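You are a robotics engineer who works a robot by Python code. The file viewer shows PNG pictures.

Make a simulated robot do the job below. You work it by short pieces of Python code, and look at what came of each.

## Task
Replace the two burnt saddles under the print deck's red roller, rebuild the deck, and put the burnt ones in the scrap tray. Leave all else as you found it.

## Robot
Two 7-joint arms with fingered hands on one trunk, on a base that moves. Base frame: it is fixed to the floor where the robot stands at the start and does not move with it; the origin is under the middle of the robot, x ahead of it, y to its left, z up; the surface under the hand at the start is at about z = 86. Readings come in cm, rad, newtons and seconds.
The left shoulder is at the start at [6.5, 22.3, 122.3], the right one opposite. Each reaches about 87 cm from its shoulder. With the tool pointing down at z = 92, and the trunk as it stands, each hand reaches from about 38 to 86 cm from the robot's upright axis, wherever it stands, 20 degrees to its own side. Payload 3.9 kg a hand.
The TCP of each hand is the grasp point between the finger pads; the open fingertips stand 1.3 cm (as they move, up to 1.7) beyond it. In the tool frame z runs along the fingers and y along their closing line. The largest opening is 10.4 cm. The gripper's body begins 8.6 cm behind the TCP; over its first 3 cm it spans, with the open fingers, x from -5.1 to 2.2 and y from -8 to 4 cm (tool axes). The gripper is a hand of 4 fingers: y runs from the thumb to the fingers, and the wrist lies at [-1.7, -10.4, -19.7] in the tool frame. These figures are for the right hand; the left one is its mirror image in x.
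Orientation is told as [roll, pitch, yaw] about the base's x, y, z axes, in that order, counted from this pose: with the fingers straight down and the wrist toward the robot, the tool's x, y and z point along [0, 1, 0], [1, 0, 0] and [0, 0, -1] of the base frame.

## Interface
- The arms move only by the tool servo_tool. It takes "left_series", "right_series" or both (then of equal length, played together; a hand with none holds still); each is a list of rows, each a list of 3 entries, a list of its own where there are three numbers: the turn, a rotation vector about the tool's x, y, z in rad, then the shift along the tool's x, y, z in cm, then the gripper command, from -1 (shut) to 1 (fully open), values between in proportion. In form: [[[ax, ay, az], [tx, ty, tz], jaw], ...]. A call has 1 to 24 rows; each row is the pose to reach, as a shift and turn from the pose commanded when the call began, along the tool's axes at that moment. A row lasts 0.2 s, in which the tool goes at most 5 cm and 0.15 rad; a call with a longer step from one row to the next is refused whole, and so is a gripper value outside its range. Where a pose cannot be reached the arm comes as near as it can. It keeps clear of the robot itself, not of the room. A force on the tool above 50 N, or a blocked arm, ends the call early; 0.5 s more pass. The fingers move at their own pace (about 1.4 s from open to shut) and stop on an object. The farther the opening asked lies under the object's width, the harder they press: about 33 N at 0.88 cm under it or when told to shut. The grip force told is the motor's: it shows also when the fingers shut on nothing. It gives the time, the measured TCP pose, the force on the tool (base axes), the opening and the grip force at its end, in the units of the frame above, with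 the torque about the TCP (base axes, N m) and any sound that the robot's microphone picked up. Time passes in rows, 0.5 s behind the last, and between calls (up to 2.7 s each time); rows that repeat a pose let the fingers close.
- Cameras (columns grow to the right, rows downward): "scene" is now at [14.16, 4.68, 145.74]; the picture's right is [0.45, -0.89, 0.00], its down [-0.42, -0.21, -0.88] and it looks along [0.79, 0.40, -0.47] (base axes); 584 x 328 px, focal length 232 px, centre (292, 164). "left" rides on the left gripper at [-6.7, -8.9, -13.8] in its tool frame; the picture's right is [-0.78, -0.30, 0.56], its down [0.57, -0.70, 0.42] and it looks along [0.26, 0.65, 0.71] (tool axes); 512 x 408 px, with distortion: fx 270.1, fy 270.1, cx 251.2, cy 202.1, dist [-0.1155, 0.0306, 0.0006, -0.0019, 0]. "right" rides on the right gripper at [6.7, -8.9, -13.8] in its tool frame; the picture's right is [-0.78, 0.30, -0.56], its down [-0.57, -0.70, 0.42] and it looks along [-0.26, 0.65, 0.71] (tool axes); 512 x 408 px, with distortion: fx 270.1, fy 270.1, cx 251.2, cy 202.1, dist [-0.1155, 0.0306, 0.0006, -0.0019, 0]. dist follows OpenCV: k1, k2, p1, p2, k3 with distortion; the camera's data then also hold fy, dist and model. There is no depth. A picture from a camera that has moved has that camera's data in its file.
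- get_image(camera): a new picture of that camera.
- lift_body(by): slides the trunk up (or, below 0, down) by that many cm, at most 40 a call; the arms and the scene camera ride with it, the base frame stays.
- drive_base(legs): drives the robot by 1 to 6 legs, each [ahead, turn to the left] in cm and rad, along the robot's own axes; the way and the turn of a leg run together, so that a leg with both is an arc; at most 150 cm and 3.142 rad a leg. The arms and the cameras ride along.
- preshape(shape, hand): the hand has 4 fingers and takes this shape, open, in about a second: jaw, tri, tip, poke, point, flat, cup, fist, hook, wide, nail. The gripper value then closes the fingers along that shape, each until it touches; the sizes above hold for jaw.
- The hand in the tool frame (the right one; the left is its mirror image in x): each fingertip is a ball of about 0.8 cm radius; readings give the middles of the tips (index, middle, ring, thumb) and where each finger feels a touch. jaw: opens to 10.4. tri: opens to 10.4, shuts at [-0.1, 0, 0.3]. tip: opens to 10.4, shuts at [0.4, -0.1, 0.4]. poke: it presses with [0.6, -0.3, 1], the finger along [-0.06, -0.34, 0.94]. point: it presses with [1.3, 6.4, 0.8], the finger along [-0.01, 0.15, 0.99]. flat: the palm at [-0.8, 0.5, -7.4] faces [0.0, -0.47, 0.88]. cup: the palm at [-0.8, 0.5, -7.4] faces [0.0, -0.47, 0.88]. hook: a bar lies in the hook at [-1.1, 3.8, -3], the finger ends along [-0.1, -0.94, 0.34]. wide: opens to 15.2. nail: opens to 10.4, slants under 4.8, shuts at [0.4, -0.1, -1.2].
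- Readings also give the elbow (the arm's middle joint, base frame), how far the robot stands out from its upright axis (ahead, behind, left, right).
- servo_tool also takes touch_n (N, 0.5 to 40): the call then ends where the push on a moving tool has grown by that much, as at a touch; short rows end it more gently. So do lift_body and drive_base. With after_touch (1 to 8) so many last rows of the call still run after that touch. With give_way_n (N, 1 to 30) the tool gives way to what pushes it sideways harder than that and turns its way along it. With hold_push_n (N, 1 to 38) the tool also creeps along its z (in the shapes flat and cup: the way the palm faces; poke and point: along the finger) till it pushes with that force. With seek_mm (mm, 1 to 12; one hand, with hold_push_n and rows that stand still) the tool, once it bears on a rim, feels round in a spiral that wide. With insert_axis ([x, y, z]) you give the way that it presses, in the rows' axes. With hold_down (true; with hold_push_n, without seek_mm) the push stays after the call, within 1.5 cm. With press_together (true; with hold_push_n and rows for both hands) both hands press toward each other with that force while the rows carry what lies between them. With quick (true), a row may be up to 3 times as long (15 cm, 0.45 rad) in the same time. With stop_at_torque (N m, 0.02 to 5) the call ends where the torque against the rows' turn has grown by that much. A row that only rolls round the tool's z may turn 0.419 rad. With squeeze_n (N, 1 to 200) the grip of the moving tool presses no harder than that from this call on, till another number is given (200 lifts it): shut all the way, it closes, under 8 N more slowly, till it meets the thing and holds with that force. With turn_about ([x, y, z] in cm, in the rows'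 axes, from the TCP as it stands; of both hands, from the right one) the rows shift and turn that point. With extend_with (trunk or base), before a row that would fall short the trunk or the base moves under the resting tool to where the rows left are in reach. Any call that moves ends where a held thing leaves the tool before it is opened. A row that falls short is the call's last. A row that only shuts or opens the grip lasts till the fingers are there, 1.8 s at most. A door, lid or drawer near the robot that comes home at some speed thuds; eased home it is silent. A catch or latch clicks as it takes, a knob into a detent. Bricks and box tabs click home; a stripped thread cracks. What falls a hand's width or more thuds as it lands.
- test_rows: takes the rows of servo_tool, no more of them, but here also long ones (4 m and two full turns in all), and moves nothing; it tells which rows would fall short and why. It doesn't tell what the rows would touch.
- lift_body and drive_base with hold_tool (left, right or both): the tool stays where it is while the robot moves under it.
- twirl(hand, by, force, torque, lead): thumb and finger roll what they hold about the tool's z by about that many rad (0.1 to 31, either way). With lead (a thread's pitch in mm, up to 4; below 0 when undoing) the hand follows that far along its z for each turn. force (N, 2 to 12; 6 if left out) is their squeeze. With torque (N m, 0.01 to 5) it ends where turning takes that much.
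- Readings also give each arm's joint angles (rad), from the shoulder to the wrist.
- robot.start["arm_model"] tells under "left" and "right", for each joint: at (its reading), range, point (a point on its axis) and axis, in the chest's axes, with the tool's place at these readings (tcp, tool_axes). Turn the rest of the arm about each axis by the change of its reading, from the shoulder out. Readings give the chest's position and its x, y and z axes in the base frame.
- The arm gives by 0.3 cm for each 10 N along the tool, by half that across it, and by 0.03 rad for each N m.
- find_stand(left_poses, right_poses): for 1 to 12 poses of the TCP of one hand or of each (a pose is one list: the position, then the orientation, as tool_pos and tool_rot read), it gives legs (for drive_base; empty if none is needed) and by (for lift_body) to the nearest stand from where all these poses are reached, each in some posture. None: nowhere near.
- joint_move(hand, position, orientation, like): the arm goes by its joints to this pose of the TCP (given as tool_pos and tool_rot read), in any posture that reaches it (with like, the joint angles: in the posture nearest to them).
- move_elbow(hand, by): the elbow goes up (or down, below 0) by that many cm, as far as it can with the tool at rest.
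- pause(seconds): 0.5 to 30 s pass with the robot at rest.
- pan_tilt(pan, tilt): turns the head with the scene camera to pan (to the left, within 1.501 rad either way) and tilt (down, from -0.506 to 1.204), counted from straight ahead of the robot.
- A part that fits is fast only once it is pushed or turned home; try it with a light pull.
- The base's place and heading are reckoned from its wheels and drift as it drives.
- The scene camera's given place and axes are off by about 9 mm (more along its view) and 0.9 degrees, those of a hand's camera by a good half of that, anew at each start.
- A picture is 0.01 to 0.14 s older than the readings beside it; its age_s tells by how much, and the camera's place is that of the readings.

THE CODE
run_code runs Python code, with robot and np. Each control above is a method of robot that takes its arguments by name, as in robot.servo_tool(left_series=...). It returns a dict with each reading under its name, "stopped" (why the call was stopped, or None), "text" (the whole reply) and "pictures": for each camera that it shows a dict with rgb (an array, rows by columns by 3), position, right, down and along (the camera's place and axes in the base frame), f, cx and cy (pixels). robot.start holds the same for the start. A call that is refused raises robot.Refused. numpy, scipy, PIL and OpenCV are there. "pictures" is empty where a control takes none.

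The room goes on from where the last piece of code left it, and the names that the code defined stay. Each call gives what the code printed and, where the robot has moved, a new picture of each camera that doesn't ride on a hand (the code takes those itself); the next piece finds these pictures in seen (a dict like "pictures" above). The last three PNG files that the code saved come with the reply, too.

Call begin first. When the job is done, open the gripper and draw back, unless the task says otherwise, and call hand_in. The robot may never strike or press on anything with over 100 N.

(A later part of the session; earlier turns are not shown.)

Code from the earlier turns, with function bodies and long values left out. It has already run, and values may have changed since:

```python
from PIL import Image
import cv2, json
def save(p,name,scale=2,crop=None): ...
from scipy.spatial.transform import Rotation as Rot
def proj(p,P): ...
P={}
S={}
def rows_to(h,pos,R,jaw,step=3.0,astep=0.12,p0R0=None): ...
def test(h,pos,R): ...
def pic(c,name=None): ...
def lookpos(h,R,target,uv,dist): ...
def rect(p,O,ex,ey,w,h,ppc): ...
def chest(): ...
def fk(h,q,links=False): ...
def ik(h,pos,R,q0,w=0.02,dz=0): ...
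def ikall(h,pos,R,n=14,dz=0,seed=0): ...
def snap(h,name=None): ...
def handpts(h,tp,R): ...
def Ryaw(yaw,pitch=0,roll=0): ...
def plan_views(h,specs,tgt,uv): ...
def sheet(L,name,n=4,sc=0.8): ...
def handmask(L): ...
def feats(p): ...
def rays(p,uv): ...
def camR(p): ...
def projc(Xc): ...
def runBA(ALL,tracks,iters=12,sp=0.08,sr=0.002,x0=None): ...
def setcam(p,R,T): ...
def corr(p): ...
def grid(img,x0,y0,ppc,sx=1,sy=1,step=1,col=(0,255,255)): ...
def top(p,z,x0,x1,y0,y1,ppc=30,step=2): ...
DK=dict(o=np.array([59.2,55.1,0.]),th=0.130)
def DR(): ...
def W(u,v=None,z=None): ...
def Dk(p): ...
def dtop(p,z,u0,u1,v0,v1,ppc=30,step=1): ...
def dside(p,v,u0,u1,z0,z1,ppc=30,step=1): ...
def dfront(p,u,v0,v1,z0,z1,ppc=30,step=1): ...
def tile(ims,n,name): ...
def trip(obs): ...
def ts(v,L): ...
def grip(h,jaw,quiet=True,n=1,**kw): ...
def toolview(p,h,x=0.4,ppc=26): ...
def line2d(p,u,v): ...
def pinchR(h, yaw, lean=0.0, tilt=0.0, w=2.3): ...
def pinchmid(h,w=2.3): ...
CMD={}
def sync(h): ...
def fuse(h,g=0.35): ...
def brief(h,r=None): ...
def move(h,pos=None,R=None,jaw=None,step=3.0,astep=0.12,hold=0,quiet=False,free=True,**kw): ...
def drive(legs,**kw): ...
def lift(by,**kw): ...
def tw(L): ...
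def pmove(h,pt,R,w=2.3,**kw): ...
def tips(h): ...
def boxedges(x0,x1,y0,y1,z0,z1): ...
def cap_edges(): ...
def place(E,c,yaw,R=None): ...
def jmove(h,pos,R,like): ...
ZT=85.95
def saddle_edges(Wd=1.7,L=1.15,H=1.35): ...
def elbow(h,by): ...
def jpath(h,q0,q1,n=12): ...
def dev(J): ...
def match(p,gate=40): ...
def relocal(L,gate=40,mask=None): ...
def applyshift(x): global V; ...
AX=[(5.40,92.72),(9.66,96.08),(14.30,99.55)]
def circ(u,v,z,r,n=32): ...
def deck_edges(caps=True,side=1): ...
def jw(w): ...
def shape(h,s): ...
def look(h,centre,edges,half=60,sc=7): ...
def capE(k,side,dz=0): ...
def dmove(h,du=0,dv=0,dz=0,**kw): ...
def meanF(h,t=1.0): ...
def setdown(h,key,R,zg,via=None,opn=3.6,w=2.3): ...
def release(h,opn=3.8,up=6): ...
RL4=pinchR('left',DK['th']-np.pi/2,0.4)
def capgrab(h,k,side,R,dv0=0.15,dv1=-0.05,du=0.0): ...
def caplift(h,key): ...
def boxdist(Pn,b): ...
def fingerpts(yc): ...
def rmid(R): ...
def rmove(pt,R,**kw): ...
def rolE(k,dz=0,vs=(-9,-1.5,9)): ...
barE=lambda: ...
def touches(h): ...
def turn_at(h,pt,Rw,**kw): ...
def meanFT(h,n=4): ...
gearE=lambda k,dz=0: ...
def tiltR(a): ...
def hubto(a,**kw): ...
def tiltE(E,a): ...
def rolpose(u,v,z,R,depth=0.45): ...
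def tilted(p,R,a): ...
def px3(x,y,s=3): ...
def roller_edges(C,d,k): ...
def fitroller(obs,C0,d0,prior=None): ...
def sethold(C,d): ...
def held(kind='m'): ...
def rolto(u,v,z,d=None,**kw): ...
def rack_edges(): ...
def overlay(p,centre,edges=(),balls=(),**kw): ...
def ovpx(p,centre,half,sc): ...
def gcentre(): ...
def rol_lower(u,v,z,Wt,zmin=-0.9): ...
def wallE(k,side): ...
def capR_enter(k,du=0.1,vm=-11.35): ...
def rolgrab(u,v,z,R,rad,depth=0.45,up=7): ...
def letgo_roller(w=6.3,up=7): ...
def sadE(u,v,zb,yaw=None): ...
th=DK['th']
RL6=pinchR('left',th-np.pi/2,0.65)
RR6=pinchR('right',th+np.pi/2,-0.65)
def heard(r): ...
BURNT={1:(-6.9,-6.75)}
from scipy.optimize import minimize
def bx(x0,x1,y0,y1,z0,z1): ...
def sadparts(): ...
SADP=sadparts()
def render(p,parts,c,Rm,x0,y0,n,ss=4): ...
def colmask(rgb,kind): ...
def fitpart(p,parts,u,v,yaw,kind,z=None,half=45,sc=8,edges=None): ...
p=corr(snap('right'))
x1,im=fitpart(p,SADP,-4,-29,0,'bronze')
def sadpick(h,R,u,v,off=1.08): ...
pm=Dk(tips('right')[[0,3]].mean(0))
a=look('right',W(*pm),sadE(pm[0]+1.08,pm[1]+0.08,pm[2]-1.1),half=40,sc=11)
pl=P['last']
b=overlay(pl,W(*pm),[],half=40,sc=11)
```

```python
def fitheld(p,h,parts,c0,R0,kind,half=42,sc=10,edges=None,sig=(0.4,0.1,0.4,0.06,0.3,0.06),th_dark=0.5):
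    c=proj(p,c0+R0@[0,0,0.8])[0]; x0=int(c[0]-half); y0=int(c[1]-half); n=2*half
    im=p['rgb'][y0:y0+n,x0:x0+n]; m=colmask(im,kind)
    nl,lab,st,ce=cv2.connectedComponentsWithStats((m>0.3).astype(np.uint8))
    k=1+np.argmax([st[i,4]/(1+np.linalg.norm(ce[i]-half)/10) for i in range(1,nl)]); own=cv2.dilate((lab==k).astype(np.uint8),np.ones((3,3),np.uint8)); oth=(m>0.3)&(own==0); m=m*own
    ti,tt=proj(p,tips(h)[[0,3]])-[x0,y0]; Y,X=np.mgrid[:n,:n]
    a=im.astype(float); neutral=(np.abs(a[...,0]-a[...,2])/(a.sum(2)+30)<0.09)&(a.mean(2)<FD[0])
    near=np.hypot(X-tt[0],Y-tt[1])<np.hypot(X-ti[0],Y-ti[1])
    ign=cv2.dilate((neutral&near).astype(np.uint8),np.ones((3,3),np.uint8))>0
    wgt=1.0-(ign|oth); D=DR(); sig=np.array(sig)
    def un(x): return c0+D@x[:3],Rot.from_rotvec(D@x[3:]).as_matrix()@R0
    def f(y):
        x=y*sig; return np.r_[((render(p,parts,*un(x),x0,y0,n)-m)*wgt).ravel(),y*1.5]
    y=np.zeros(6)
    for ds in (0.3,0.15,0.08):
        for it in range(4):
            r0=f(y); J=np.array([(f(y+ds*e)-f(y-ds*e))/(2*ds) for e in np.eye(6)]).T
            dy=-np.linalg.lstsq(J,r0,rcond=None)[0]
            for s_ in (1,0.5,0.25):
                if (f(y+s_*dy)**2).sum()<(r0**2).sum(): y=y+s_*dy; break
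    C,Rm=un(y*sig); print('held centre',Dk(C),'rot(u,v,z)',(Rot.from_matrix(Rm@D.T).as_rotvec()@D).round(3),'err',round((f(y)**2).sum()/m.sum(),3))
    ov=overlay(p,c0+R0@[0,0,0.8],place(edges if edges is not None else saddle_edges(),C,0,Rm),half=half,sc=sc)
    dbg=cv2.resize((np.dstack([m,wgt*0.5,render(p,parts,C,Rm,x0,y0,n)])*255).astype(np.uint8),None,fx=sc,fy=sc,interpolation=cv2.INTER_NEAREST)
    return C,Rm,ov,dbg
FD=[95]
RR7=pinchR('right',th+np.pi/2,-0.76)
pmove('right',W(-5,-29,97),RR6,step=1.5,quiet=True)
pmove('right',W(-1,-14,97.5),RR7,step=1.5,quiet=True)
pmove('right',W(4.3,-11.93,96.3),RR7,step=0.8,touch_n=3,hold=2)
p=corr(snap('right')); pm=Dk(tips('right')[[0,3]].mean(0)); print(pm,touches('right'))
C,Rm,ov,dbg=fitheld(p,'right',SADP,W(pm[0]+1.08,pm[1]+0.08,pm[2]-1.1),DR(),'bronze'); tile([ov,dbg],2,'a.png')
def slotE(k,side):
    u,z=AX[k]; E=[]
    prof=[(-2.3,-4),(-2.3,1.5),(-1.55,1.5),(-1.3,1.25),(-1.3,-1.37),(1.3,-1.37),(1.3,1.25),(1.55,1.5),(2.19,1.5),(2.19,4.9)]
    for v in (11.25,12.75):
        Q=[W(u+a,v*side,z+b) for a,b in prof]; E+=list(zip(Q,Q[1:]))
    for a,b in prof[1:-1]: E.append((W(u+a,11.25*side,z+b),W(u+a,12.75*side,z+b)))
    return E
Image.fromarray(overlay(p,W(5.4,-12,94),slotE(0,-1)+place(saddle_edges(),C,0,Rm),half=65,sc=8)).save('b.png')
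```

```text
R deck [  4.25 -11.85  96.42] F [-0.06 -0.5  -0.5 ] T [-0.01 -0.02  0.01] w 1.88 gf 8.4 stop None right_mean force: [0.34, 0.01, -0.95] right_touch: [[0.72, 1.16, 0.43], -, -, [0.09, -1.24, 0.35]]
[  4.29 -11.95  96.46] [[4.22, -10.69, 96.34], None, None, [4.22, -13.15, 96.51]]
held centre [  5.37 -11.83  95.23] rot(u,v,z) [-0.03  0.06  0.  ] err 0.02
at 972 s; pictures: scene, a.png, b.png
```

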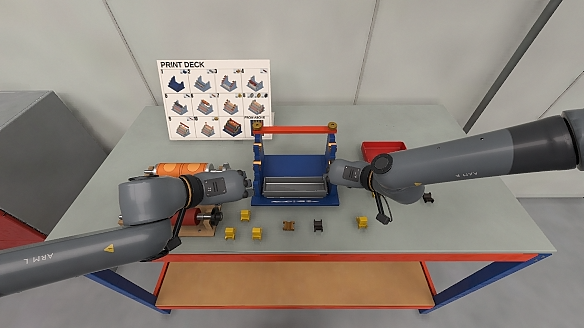

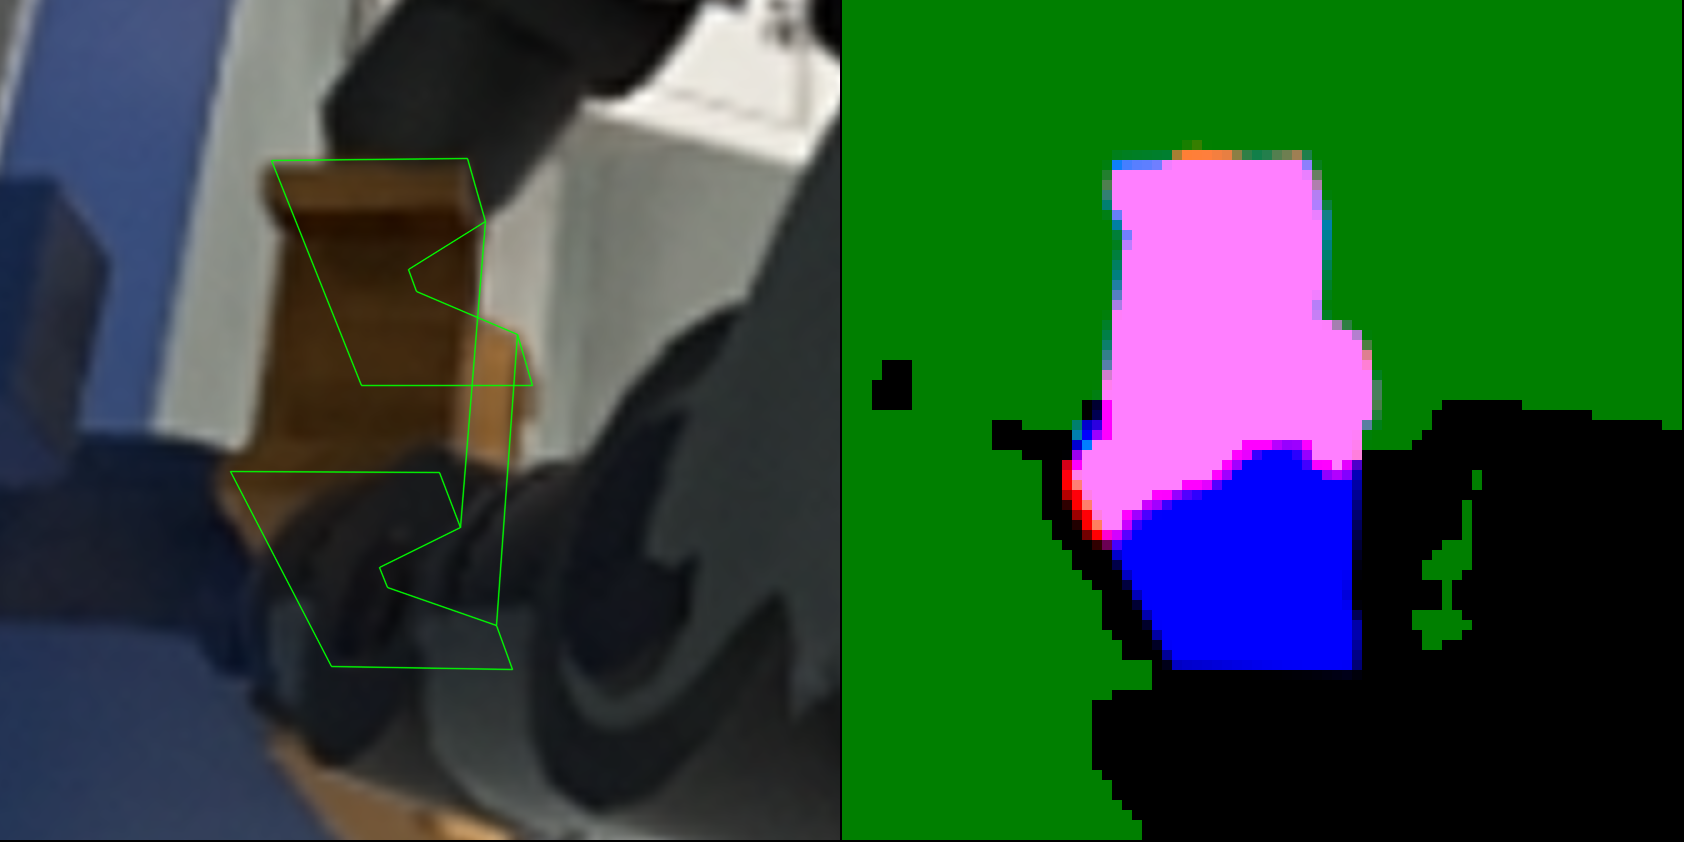

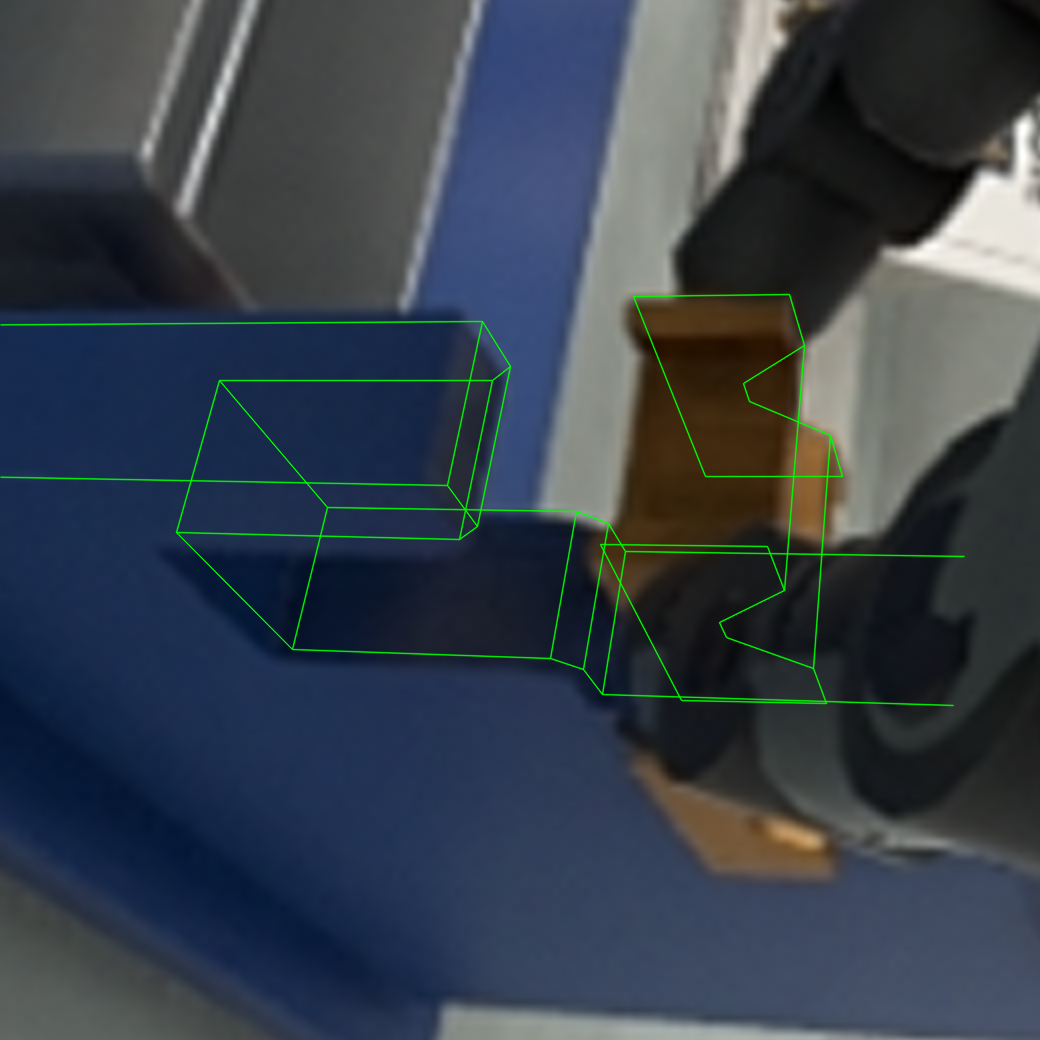

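```python
RR7=pinchR('right',th+np.pi/2,-0.79)
pmove('right',W(4.33,-12.0,95.55),RR7,step=0.2,touch_n=1.8,hold=2)
def slotlook(h,k,side,name='b.png',dz=0):
    p=corr(snap(h)); P['last']=p; pm=Dk(tips(h)[[0,3]].mean(0)); print('pm',pm,'cmd',Dk(CMD[h][0]+CMD[h][1]@pinchmid(h,2.3)),touches(h))
    C,Rm,ov,dbg=fitheld(p,h,SADP,W(pm[0]+1.08,pm[1]-0.08*side,pm[2]-1.15),DR(),'bronze')
    c=W(5.0,12*side,pm[2]-0.7)
    a=overlay(p,c,slotE(k,side)+place(saddle_edges(),C,0,Rm),half=42,sc=10); b=overlay(p,c,[],half=42,sc=10)
    tile([a,np.clip(b*1.9,0,255).astype(np.uint8)],2,name); return C,Rm
C,Rm=slotlook('right',0,-1)
```

```text
R deck [  4.24 -11.83  95.5 ] F [ 0.25 -0.43 -0.5 ] T [ 0.02 -0.01  0.04] w 1.88 gf 8.3 stop None right_mean force: [-0.01, 0.27, -0.6] right_touch: [[0.73, 1.1, 0.48], -, -, [0.07, -1.11, 0.26]]
pm [  4.27 -11.92  95.55] cmd [  4.3  -11.94  95.53] [[4.27, -10.76, 95.44], None, None, [4.21, -13.04, 95.64]]
held centre [  5.44 -11.79  94.45] rot(u,v,z) [-0.01  0.03 -0.  ] err 0.042
at 974 s; pictures: scene, b.png
```

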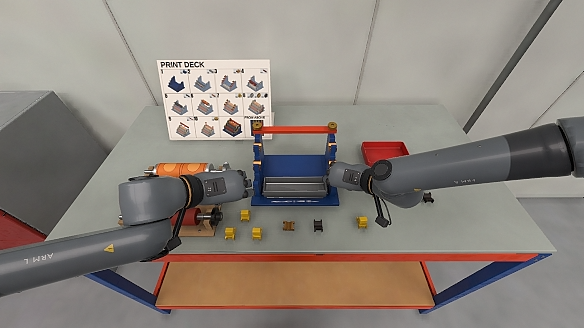

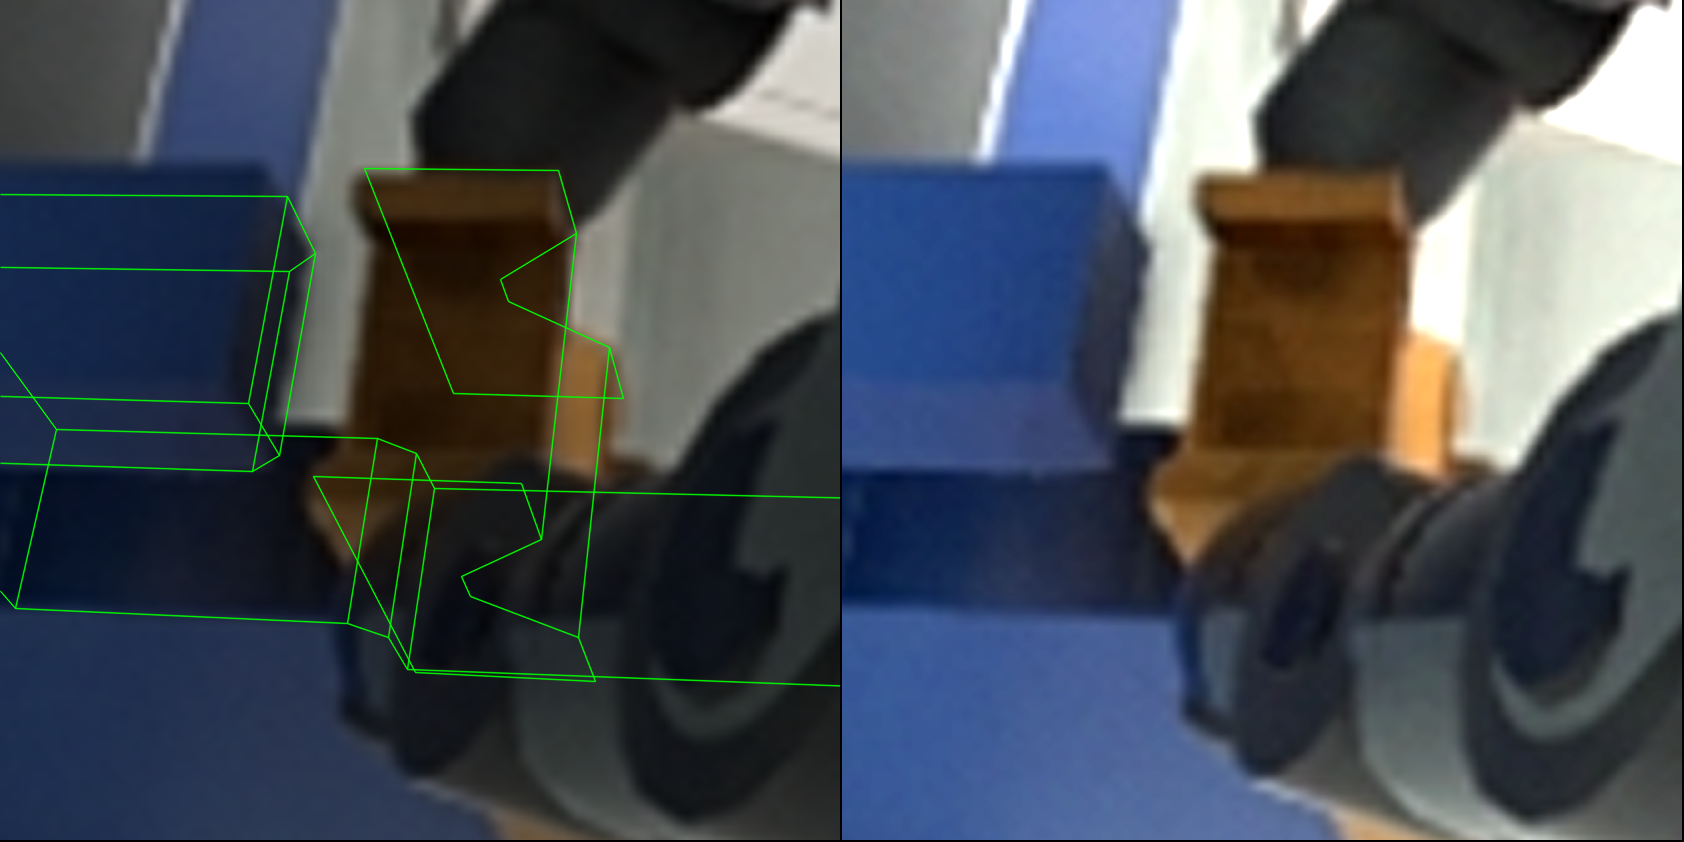

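```python
def creep(h,dz,n,tn=2.0,step=0.07):
    for i in range(n):
        r=dmove(h,dz=dz,step=step,touch_n=tn,hold=3,free=False,quiet=True)
        F=meanF(h) if r['stopped'] else np.array(r[h+'_mean force'])@DR()
        print(Dk(CMD[h][0]+CMD[h][1]@pinchmid(h,2.3)),'F',F.round(2),'w',S[h+'_grip_width'],S[h+'_grip_force'],'STOP' if r['stopped'] else '',heard(r))
        if r['stopped']: return False
    return True
ok=creep('right',-0.3,4)
C,Rm=slotlook('right',0,-1)
```

```text
[  4.3  -11.94  95.23] F [-0.54  0.08 -0.55] w 1.95 7.9  []
[  4.3  -11.94  94.93] F [-0.17 -0.27 -0.61] w 1.95 7.7  []
[  4.3  -11.94  94.63] F [ 0.09 -0.34 -0.9 ] w 1.95 8.4  []
[  4.3  -11.94  94.33] F [ 0.88 -0.4  -0.45] w 1.95 8.5  []
pm [  4.25 -12.07  94.29] cmd [  4.3  -11.94  94.33] [[4.24, -10.85, 94.15], None, None, [4.22, -13.25, 94.38]]
held centre [  5.58 -11.95  93.33] rot(u,v,z) [-0.02  0.04  0.06] err 0.572
at 981 s; pictures: scene, b.png
```

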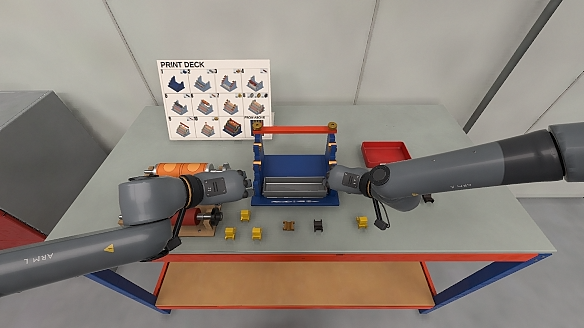

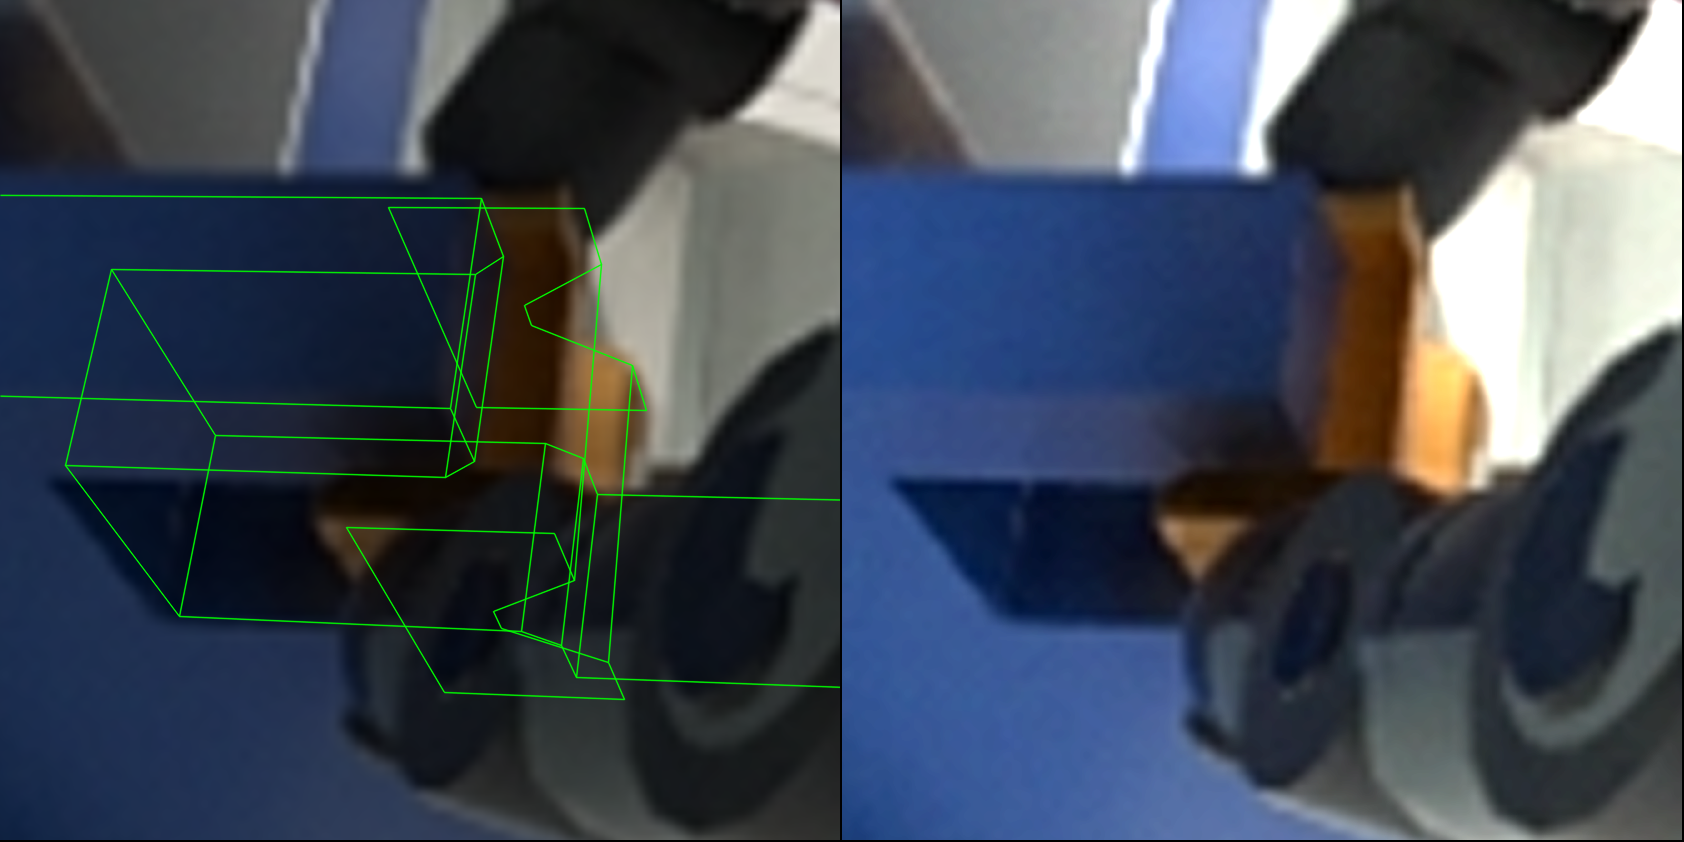

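```python
ok=creep('right',-0.4,4,step=0.1)
if ok: ok=creep('right',-0.15,4,tn=2.5,step=0.05)
p=corr(snap('right')); c=W(5,-12,92.3)
a=overlay(p,c,slotE(0,-1)+sadE(5.4,-12,91.3),half=42,sc=10); b=overlay(p,c,[],half=42,sc=10)
tile([a,np.clip(b*1.9,0,255).astype(np.uint8)],2,'b.png'); print(touches('right'))
```

```text
[  4.3  -11.94  93.93] F [ 0.37  0.06 -1.41] w 2.06 8.6  []
[  4.3  -11.94  93.53] F [ 0.54 -0.39 -0.75] w 2.04 7.9  []
[  4.26 -11.95  93.39] F [ 0.08 -0.84 -0.96] w 2.04 7.8 STOP []
[[4.35, -10.72, 93.43], None, None, [4.31, -13.2, 93.5]]
at 988 s; pictures: scene, b.png
```

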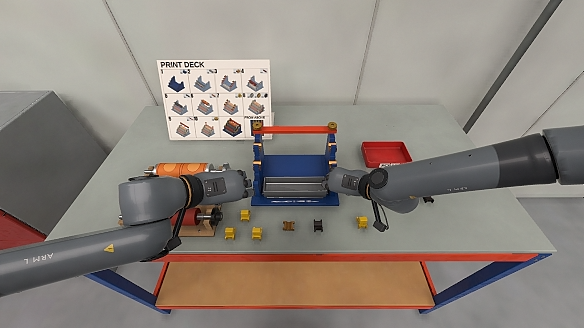

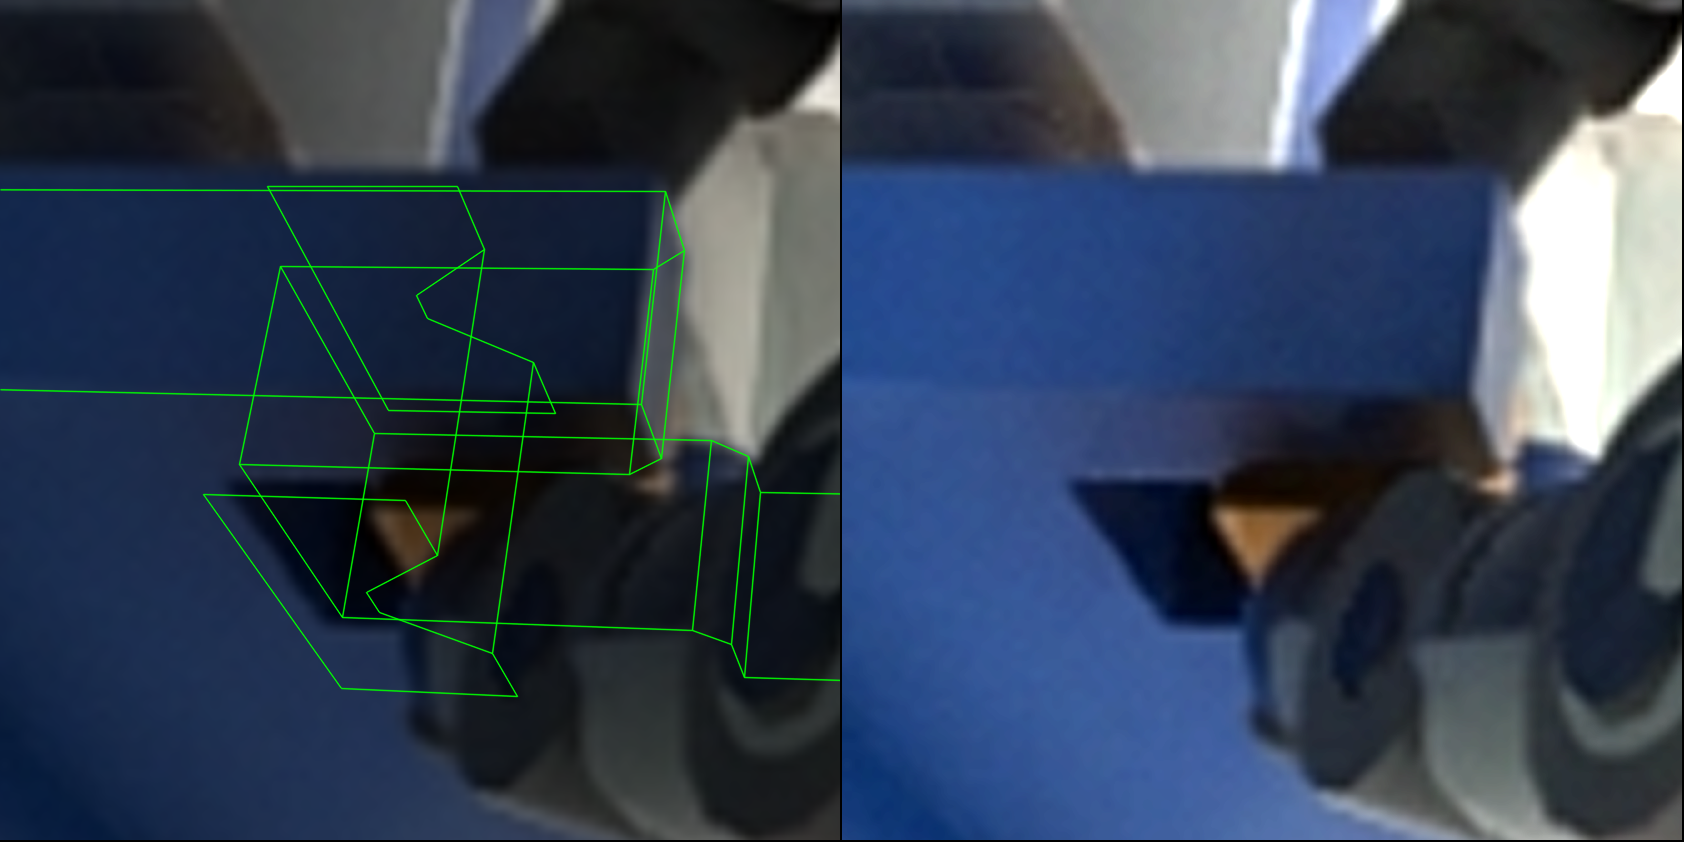

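```python
ok=creep('right',-0.35,2,tn=3,step=0.1)
if ok: ok=creep('right',-0.15,4,tn=3,step=0.05)
p=corr(snap('right')); c=W(5,-12,92.3)
a=overlay(p,c,slotE(0,-1)+sadE(5.4,-12,91.3),half=42,sc=10); b=overlay(p,c,[],half=42,sc=10)
tile([a,np.clip(b*1.9,0,255).astype(np.uint8)],2,'b.png'); print(touches('right'))
```

```text
[  4.26 -11.95  93.04] F [ 0.35 -0.54 -0.47] w 2.1 7.9  []
[  4.26 -11.95  92.69] F [ 0.4  -0.   -0.57] w 2.09 7.9  []
[  4.26 -11.95  92.54] F [ 0.73 -0.05 -0.59] w 2.09 8.2  []
[  4.26 -11.95  92.39] F [ 0.25  0.15 -0.58] w 2.09 8.2  []
[  4.26 -11.95  92.24] F [ 0.   -0.14 -0.29] w 2.11 8.6  []
[  4.26 -11.95  92.09] F [-0.14 -0.54  1.8 ] w 2.12 7.8  []
[[4.36, -10.79, 92.09], None, None, [4.37, -13.23, 92.21]]
at 998 s; pictures: scene, b.png
```

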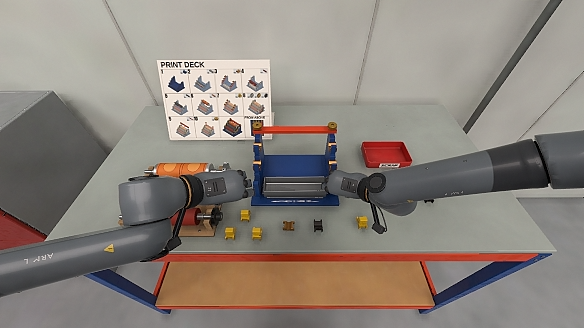

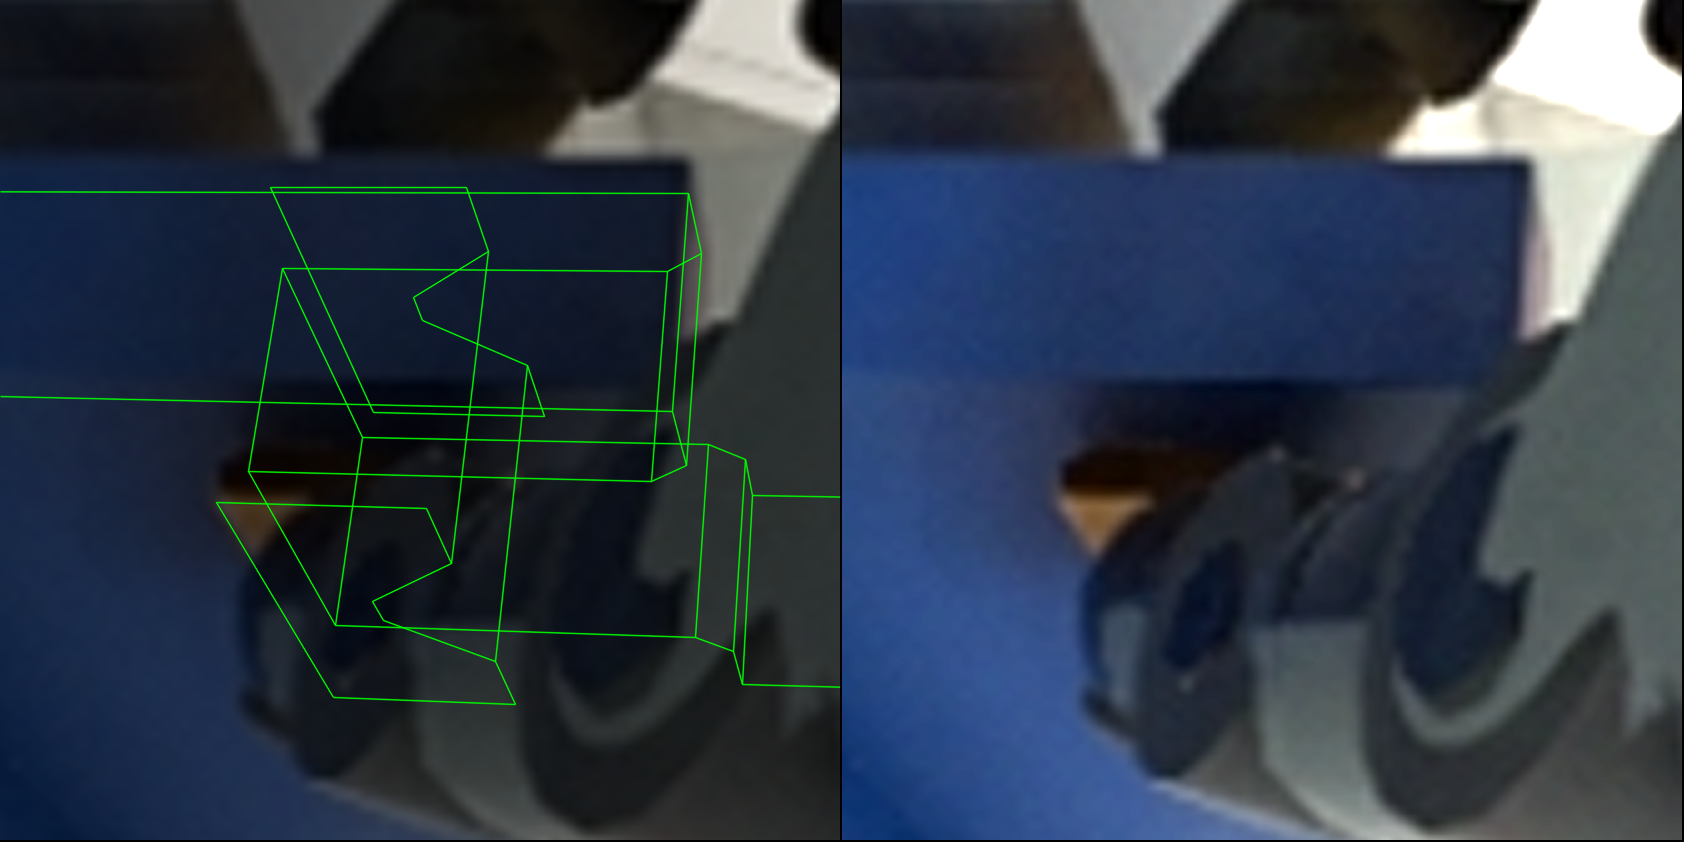

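```python
creep('right',-0.06,1,tn=4); print(touches('right'))
dmove('right',dz=0.16,step=0.1,free=False,quiet=True)
grip('right',jw(2.9),n=4); dmove('right',dz=0.5,step=0.2,free=False,quiet=True); sync('right')
pmove('right',W(4.3,-12.1,95),RR7,step=0.6,touch_n=3,quiet=True)
pmove('right',W(4.2,-12.1,97.5),RR6,step=1,touch_n=3,hold=1)
a=look('right',W(5.4,-12,92.5),sadE(5.4,-12,91.3),half=45,sc=9); pl=P['last']
b=overlay(pl,W(5.4,-12,92.5),[],half=45,sc=9)
tile([a,np.clip(b*1.6,0,255).astype(np.uint8)],2,'a.png')
```

```text
[  4.26 -11.95  92.03] F [-0.05 -0.49  3.39] w 2.13 7.5  []
[[4.32, -10.69, 92.06], None, None, [4.23, -13.13, 92.27]]
R deck [  4.22 -12.12  97.51] F [-0.26 -0.47 -0.4 ] T [-0.01  0.01 -0.03] w 2.83 gf 0.1 stop None
at 1006 s; pictures: scene, a.png
```

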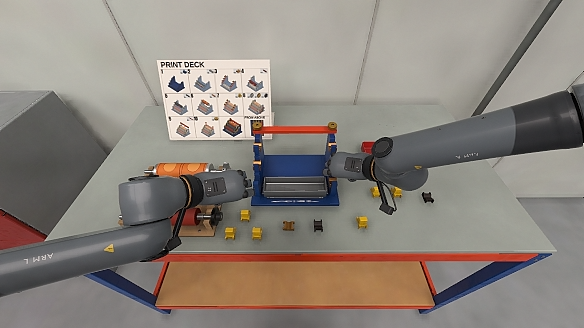

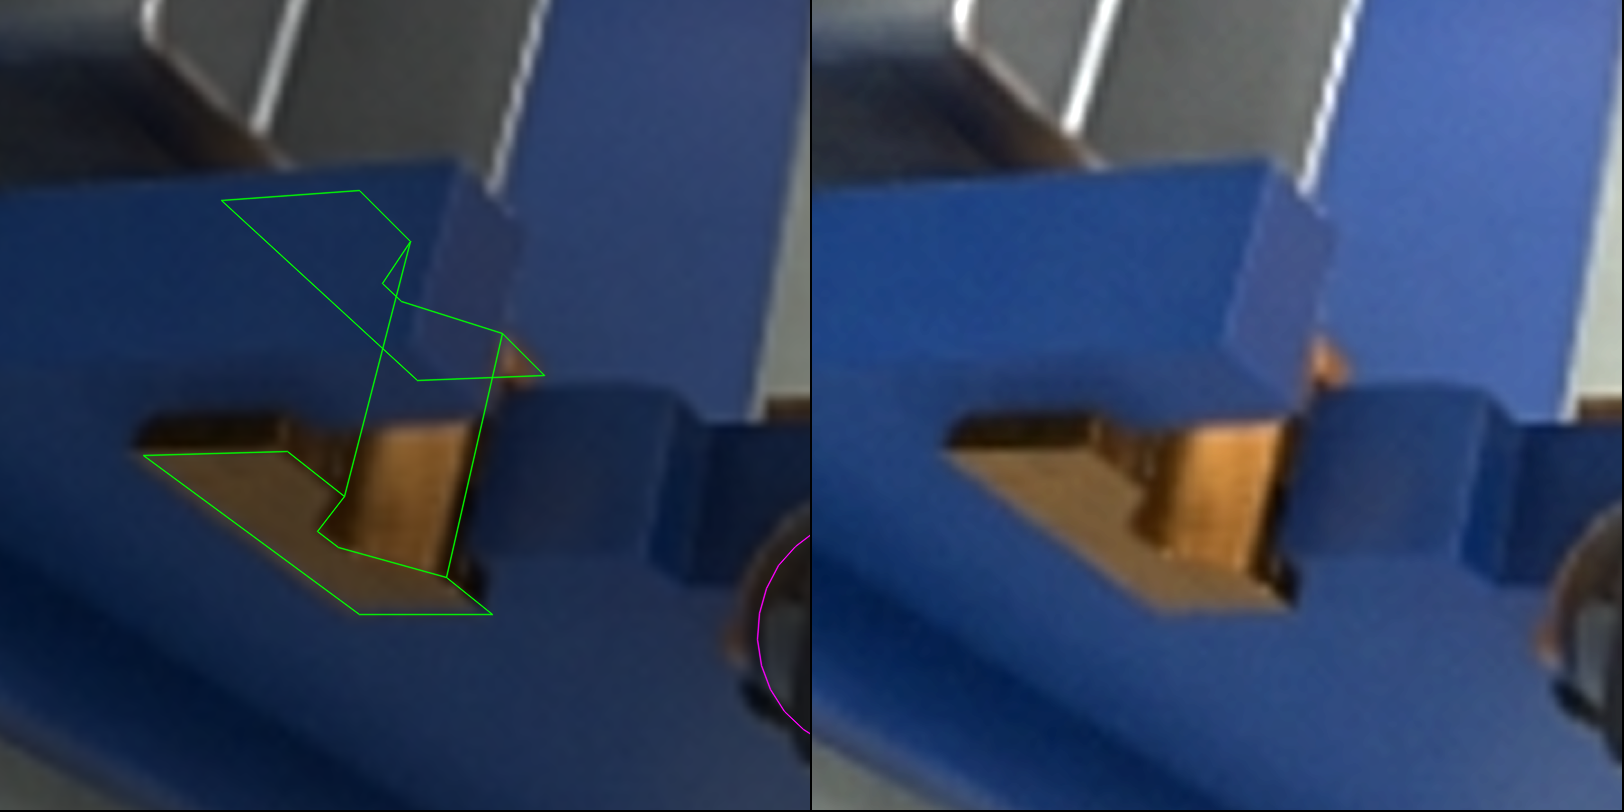

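```python
pmove('right',W(0,-20,102),RR6,step=2.5,quiet=True)
pmove('right',W(0,-36,104),RR6,step=3,quiet=True)
pmove('left',W(-7,2,97),RL4,step=2.5,jaw=jw(4.2),quiet=True)
pmove('left',W(-7,2,92),RL4,step=1.5,touch_n=3,hold=1)
p=corr(snap('left')); x2,im=fitpart(p,SADP,-7,2,np.pi/2,'bronze'); Image.fromarray(im).save('a.png')
Rq=Rot.from_euler('z',x2[2]).as_matrix()@RL6
print(test('left',W(x2[0],x2[1],90)-Rq@pinchmid('left',2.3),Rq))
for q,m,e in ikall('left',W(x2[0],x2[1],87)-Rq@pinchmid('left',2.3),Rq): print(q.round(2),round(m,2),e.round(1))
print(S['left_joint angles'])
```

```text
L deck [-6.8   1.99 92.04] F [-0.25  0.43 -0.1 ] T [-0.   -0.01  0.02] w 4.14 gf 0.1 stop None
fit [-6.79  2.04  1.53] err 0.028
every row is in reach
left fingertips at the last pose, as now bent (base frame): [[55.1, 56.4, 90.0], [51.8, 54.1, 94.7], [50.9, 55.0, 96.5], [49.4, 55.6, 89.9]]
[ 1.66  0.01 -2.06  1.34 -2.02  1.57 -1.35] 0.41 [ 41.4  64.9 128.9]
[ 0.19 -0.08 -0.79  1.67  2.21  1.76 -2.57] 0.25 [ 19.   68.6 101.3]
[ 0.23 -0.08 -1.02  1.37 -0.82 -1.76  0.94] 0.25 [ 19.6  68.1 101.5]
[0.548, 0.93, -1.208, 2.189, 0.372, -0.712, 0.068]
at 1014 s; pictures: scene, a.png
```

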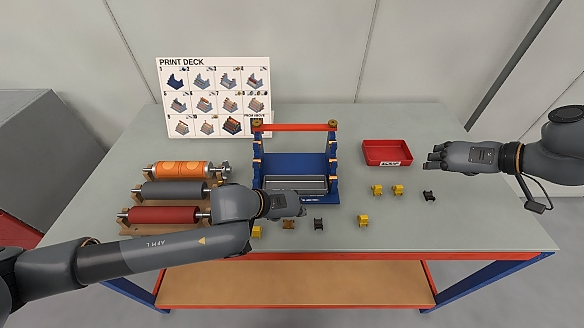

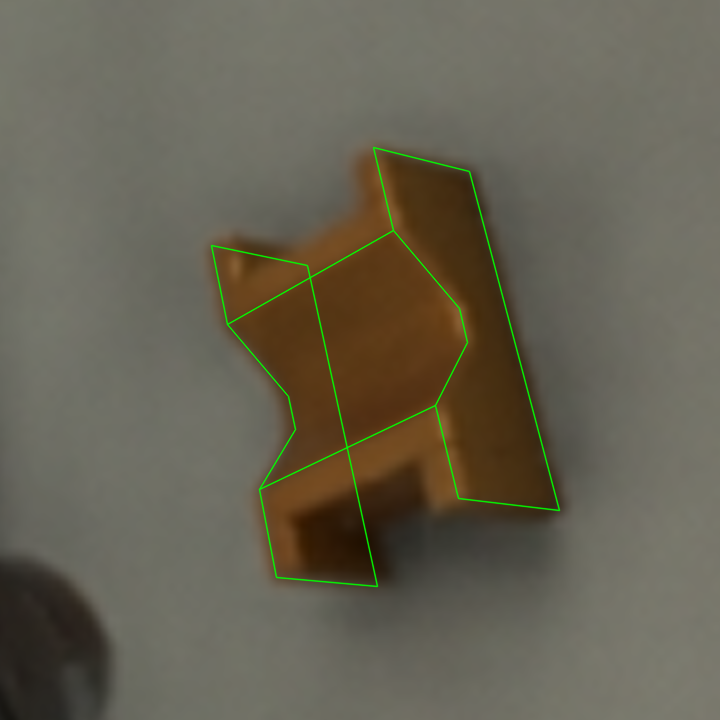

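```python
dy=x2[2]-np.pi/2
R1=pinchR('left',th-np.pi/2+dy,0.0,w=2.4); R2=pinchR('left',th,0.0,w=2.4)
print(test('left',W(-6.8,2,87)-R2@pinchmid('left',2.4),R2))
pmove('left',W(x2[0],x2[1]+0.1,91),R1,w=2.4,step=1.0,quiet=True,hold=1)
p=corr(snap('left')); x2b,im=fitpart(p,SADP,x2[0],x2[1],x2[2],'bronze')
x2=(x2+x2b)/2
pmove('left',W(x2[0],x2[1]+0.1,87.6),R1,w=2.4,step=0.6,touch_n=3,hold=1)
r=pmove('left',W(x2[0],x2[1]+0.05,86.6),R1,w=2.4,step=0.08,touch_n=2.2,free=False); print(Dk(tips('left'))[[0,3]],touches('left'))
dmove('left',dz=0.08,step=0.1,free=False,quiet=True)
grip('left',-1,squeeze_n=10,n=7); brief('left'); print(Dk(tips('left'))[[0,3]],touches('left'))
a=look('left',W(x2[0],x2[1],86.7),sadE(x2[0],x2[1],ZT,th+x2[2]),half=45,sc=8)
tile([im,a],2,'a.png')
```

```text
every row is in reach
left fingertips at the last pose, as now bent (base frame): [[55.0, 56.5, 86.9], [51.5, 57.3, 91.9], [50.5, 59.0, 92.7], [49.4, 55.4, 87.0]]
fit [-6.83  1.98  1.53] err 0.021
L deck [-6.97  2.21 87.64] F [-0.04 -0.3   0.3 ] T [ 0.03 -0.01  0.  ] w 4.14 gf 0.0 stop None
L deck [-6.69  1.95 86.92] F [-0.39 -0.66  0.3 ] T [-0.03 -0.02 -0.01] w 4.13 gf 0.0 stop stopped in row 12 (left hand): the force on the tool changed by as much as was asked; the commanded pose now lies on the row's line, as far along as the tool got stopped in row 12 (left hand): the force on the tool changed by as much as was asked; the commanded pose now lies on the row's line, as far along as the tool got left_touch: [[-1.4, 2.91, 1.26], -, -, -]
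[[-6.68 -0.88 86.81]
 [-6.78  4.86 87.05]] [[-7.11, -1.08, 86.0], None, None, None]
L deck [-6.81  2.16 87.06] F [-0.36 -0.46  0.7 ] T [-0.03 -0.04 -0.04] w 1.88 gf 4.4 stop None left_mean force: [-0.04, -0.06, 0.2] left_touch: [[-0.73, 0.96, 0.3], -, -, [-0.05, -1.34, 0.29]]
[[-6.9   0.62 86.96]
 [-6.63  4.19 87.17]] [[-6.92, 1.16, 87.1], None, None, [-6.66, 3.54, 87.11]]
at 1025 s; pictures: scene, a.png
```

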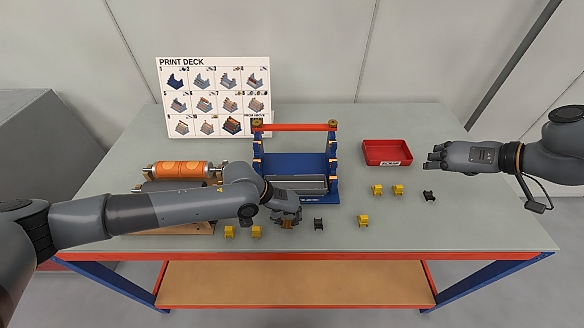

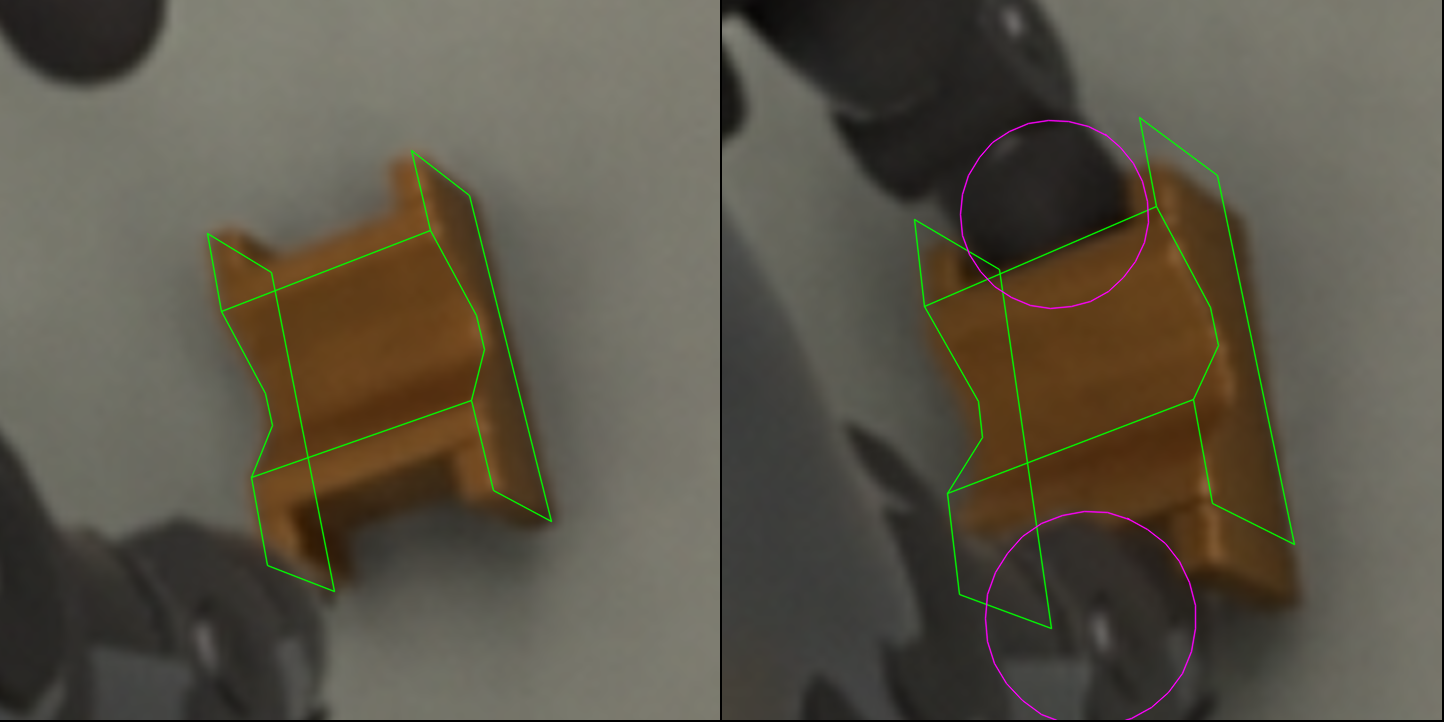

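```python
z0=Dk(CMD['left'][0]+CMD['left'][1]@pinchmid('left',2.4))[2]; print(z0)
dmove('left',dz=2.2,step=0.4,hold=1)
if S['left_grip_width']>1.3:
    pmove('left',W(-6.8,2,z0+2.5),R2,w=2.4,step=1.0,astep=0.1,hold=1)
    print(S['left_joint angles'],S['left_elbow'])
    pmove('left',W(-6.8,2,z0+0.5),R2,w=2.4,step=0.5,quiet=True)
    r=pmove('left',W(-6.8,2,z0-0.4),R2,w=2.4,step=0.08,touch_n=2.2,free=False); print(Dk(tips('left'))[[0,3]],touches('left'))
    dmove('left',dz=0.1,step=0.1,free=False,quiet=True)
    grip('left',jw(4.2),n=5); dmove('left',dz=4,step=0.7,hold=1)
    p=corr(snap('left')); x2,im=fitpart(p,SADP,-6.8,2,0,'bronze'); Image.fromarray(im).save('a.png')
```

```text
87.00135220527058
L deck [-6.86  2.   89.13] F [ 0.88 -0.21 -0.8 ] T [-0.03  0.01 -0.02] w 1.88 gf 9.7 stop None left_touch: [[-0.72, 0.95, 0.47], -, -, [-0.09, -1.34, 0.28]]
L deck [-7.01  2.12 89.45] F [ 0.37 -0.25 -0.3 ] T [ 0.01 -0.02 -0.02] w 1.85 gf 10.1 stop None left_touch: [[-0.63, 0.98, 0.41], -, -, [-0.06, -1.31, 0.3]]
[0.367, 0.431, -1.114, 1.97, -0.131, -1.632, 1.435] [22.06, 82.59, 103.93]
L deck [-6.73  2.02 87.08] F [0.35 0.36 0.9 ] T [-0.01 -0.01 -0.01] w 1.85 gf 10.6 stop stopped in row 11 (left hand): the force on the tool changed by as much as was asked; the commanded pose now lies on the row's line, as far along as the tool got stopped in row 11 (left hand): the force on the tool changed by as much as was asked; the commanded pose now lies on the row's line, as far along as the tool got left_touch: [[-0.76, 0.98, 0.39], -, -, [-0.11, -1.28, 0.24]]
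[[-5.2   1.99 86.98]
 [-8.61  2.05 87.2 ]] [[-5.71, 1.93, 87.03], None, None, [-8.06, 2.07, 87.18]]
L deck [-6.85  1.96 91.08] F [-0.82 -0.1   0.4 ] T [ 0.03 -0.02 -0.02] w 4.19 gf 0.0 stop None
fit [-6.85  2.06 -0.02] err 0.078
at 1039 s; pictures: scene, a.png
```

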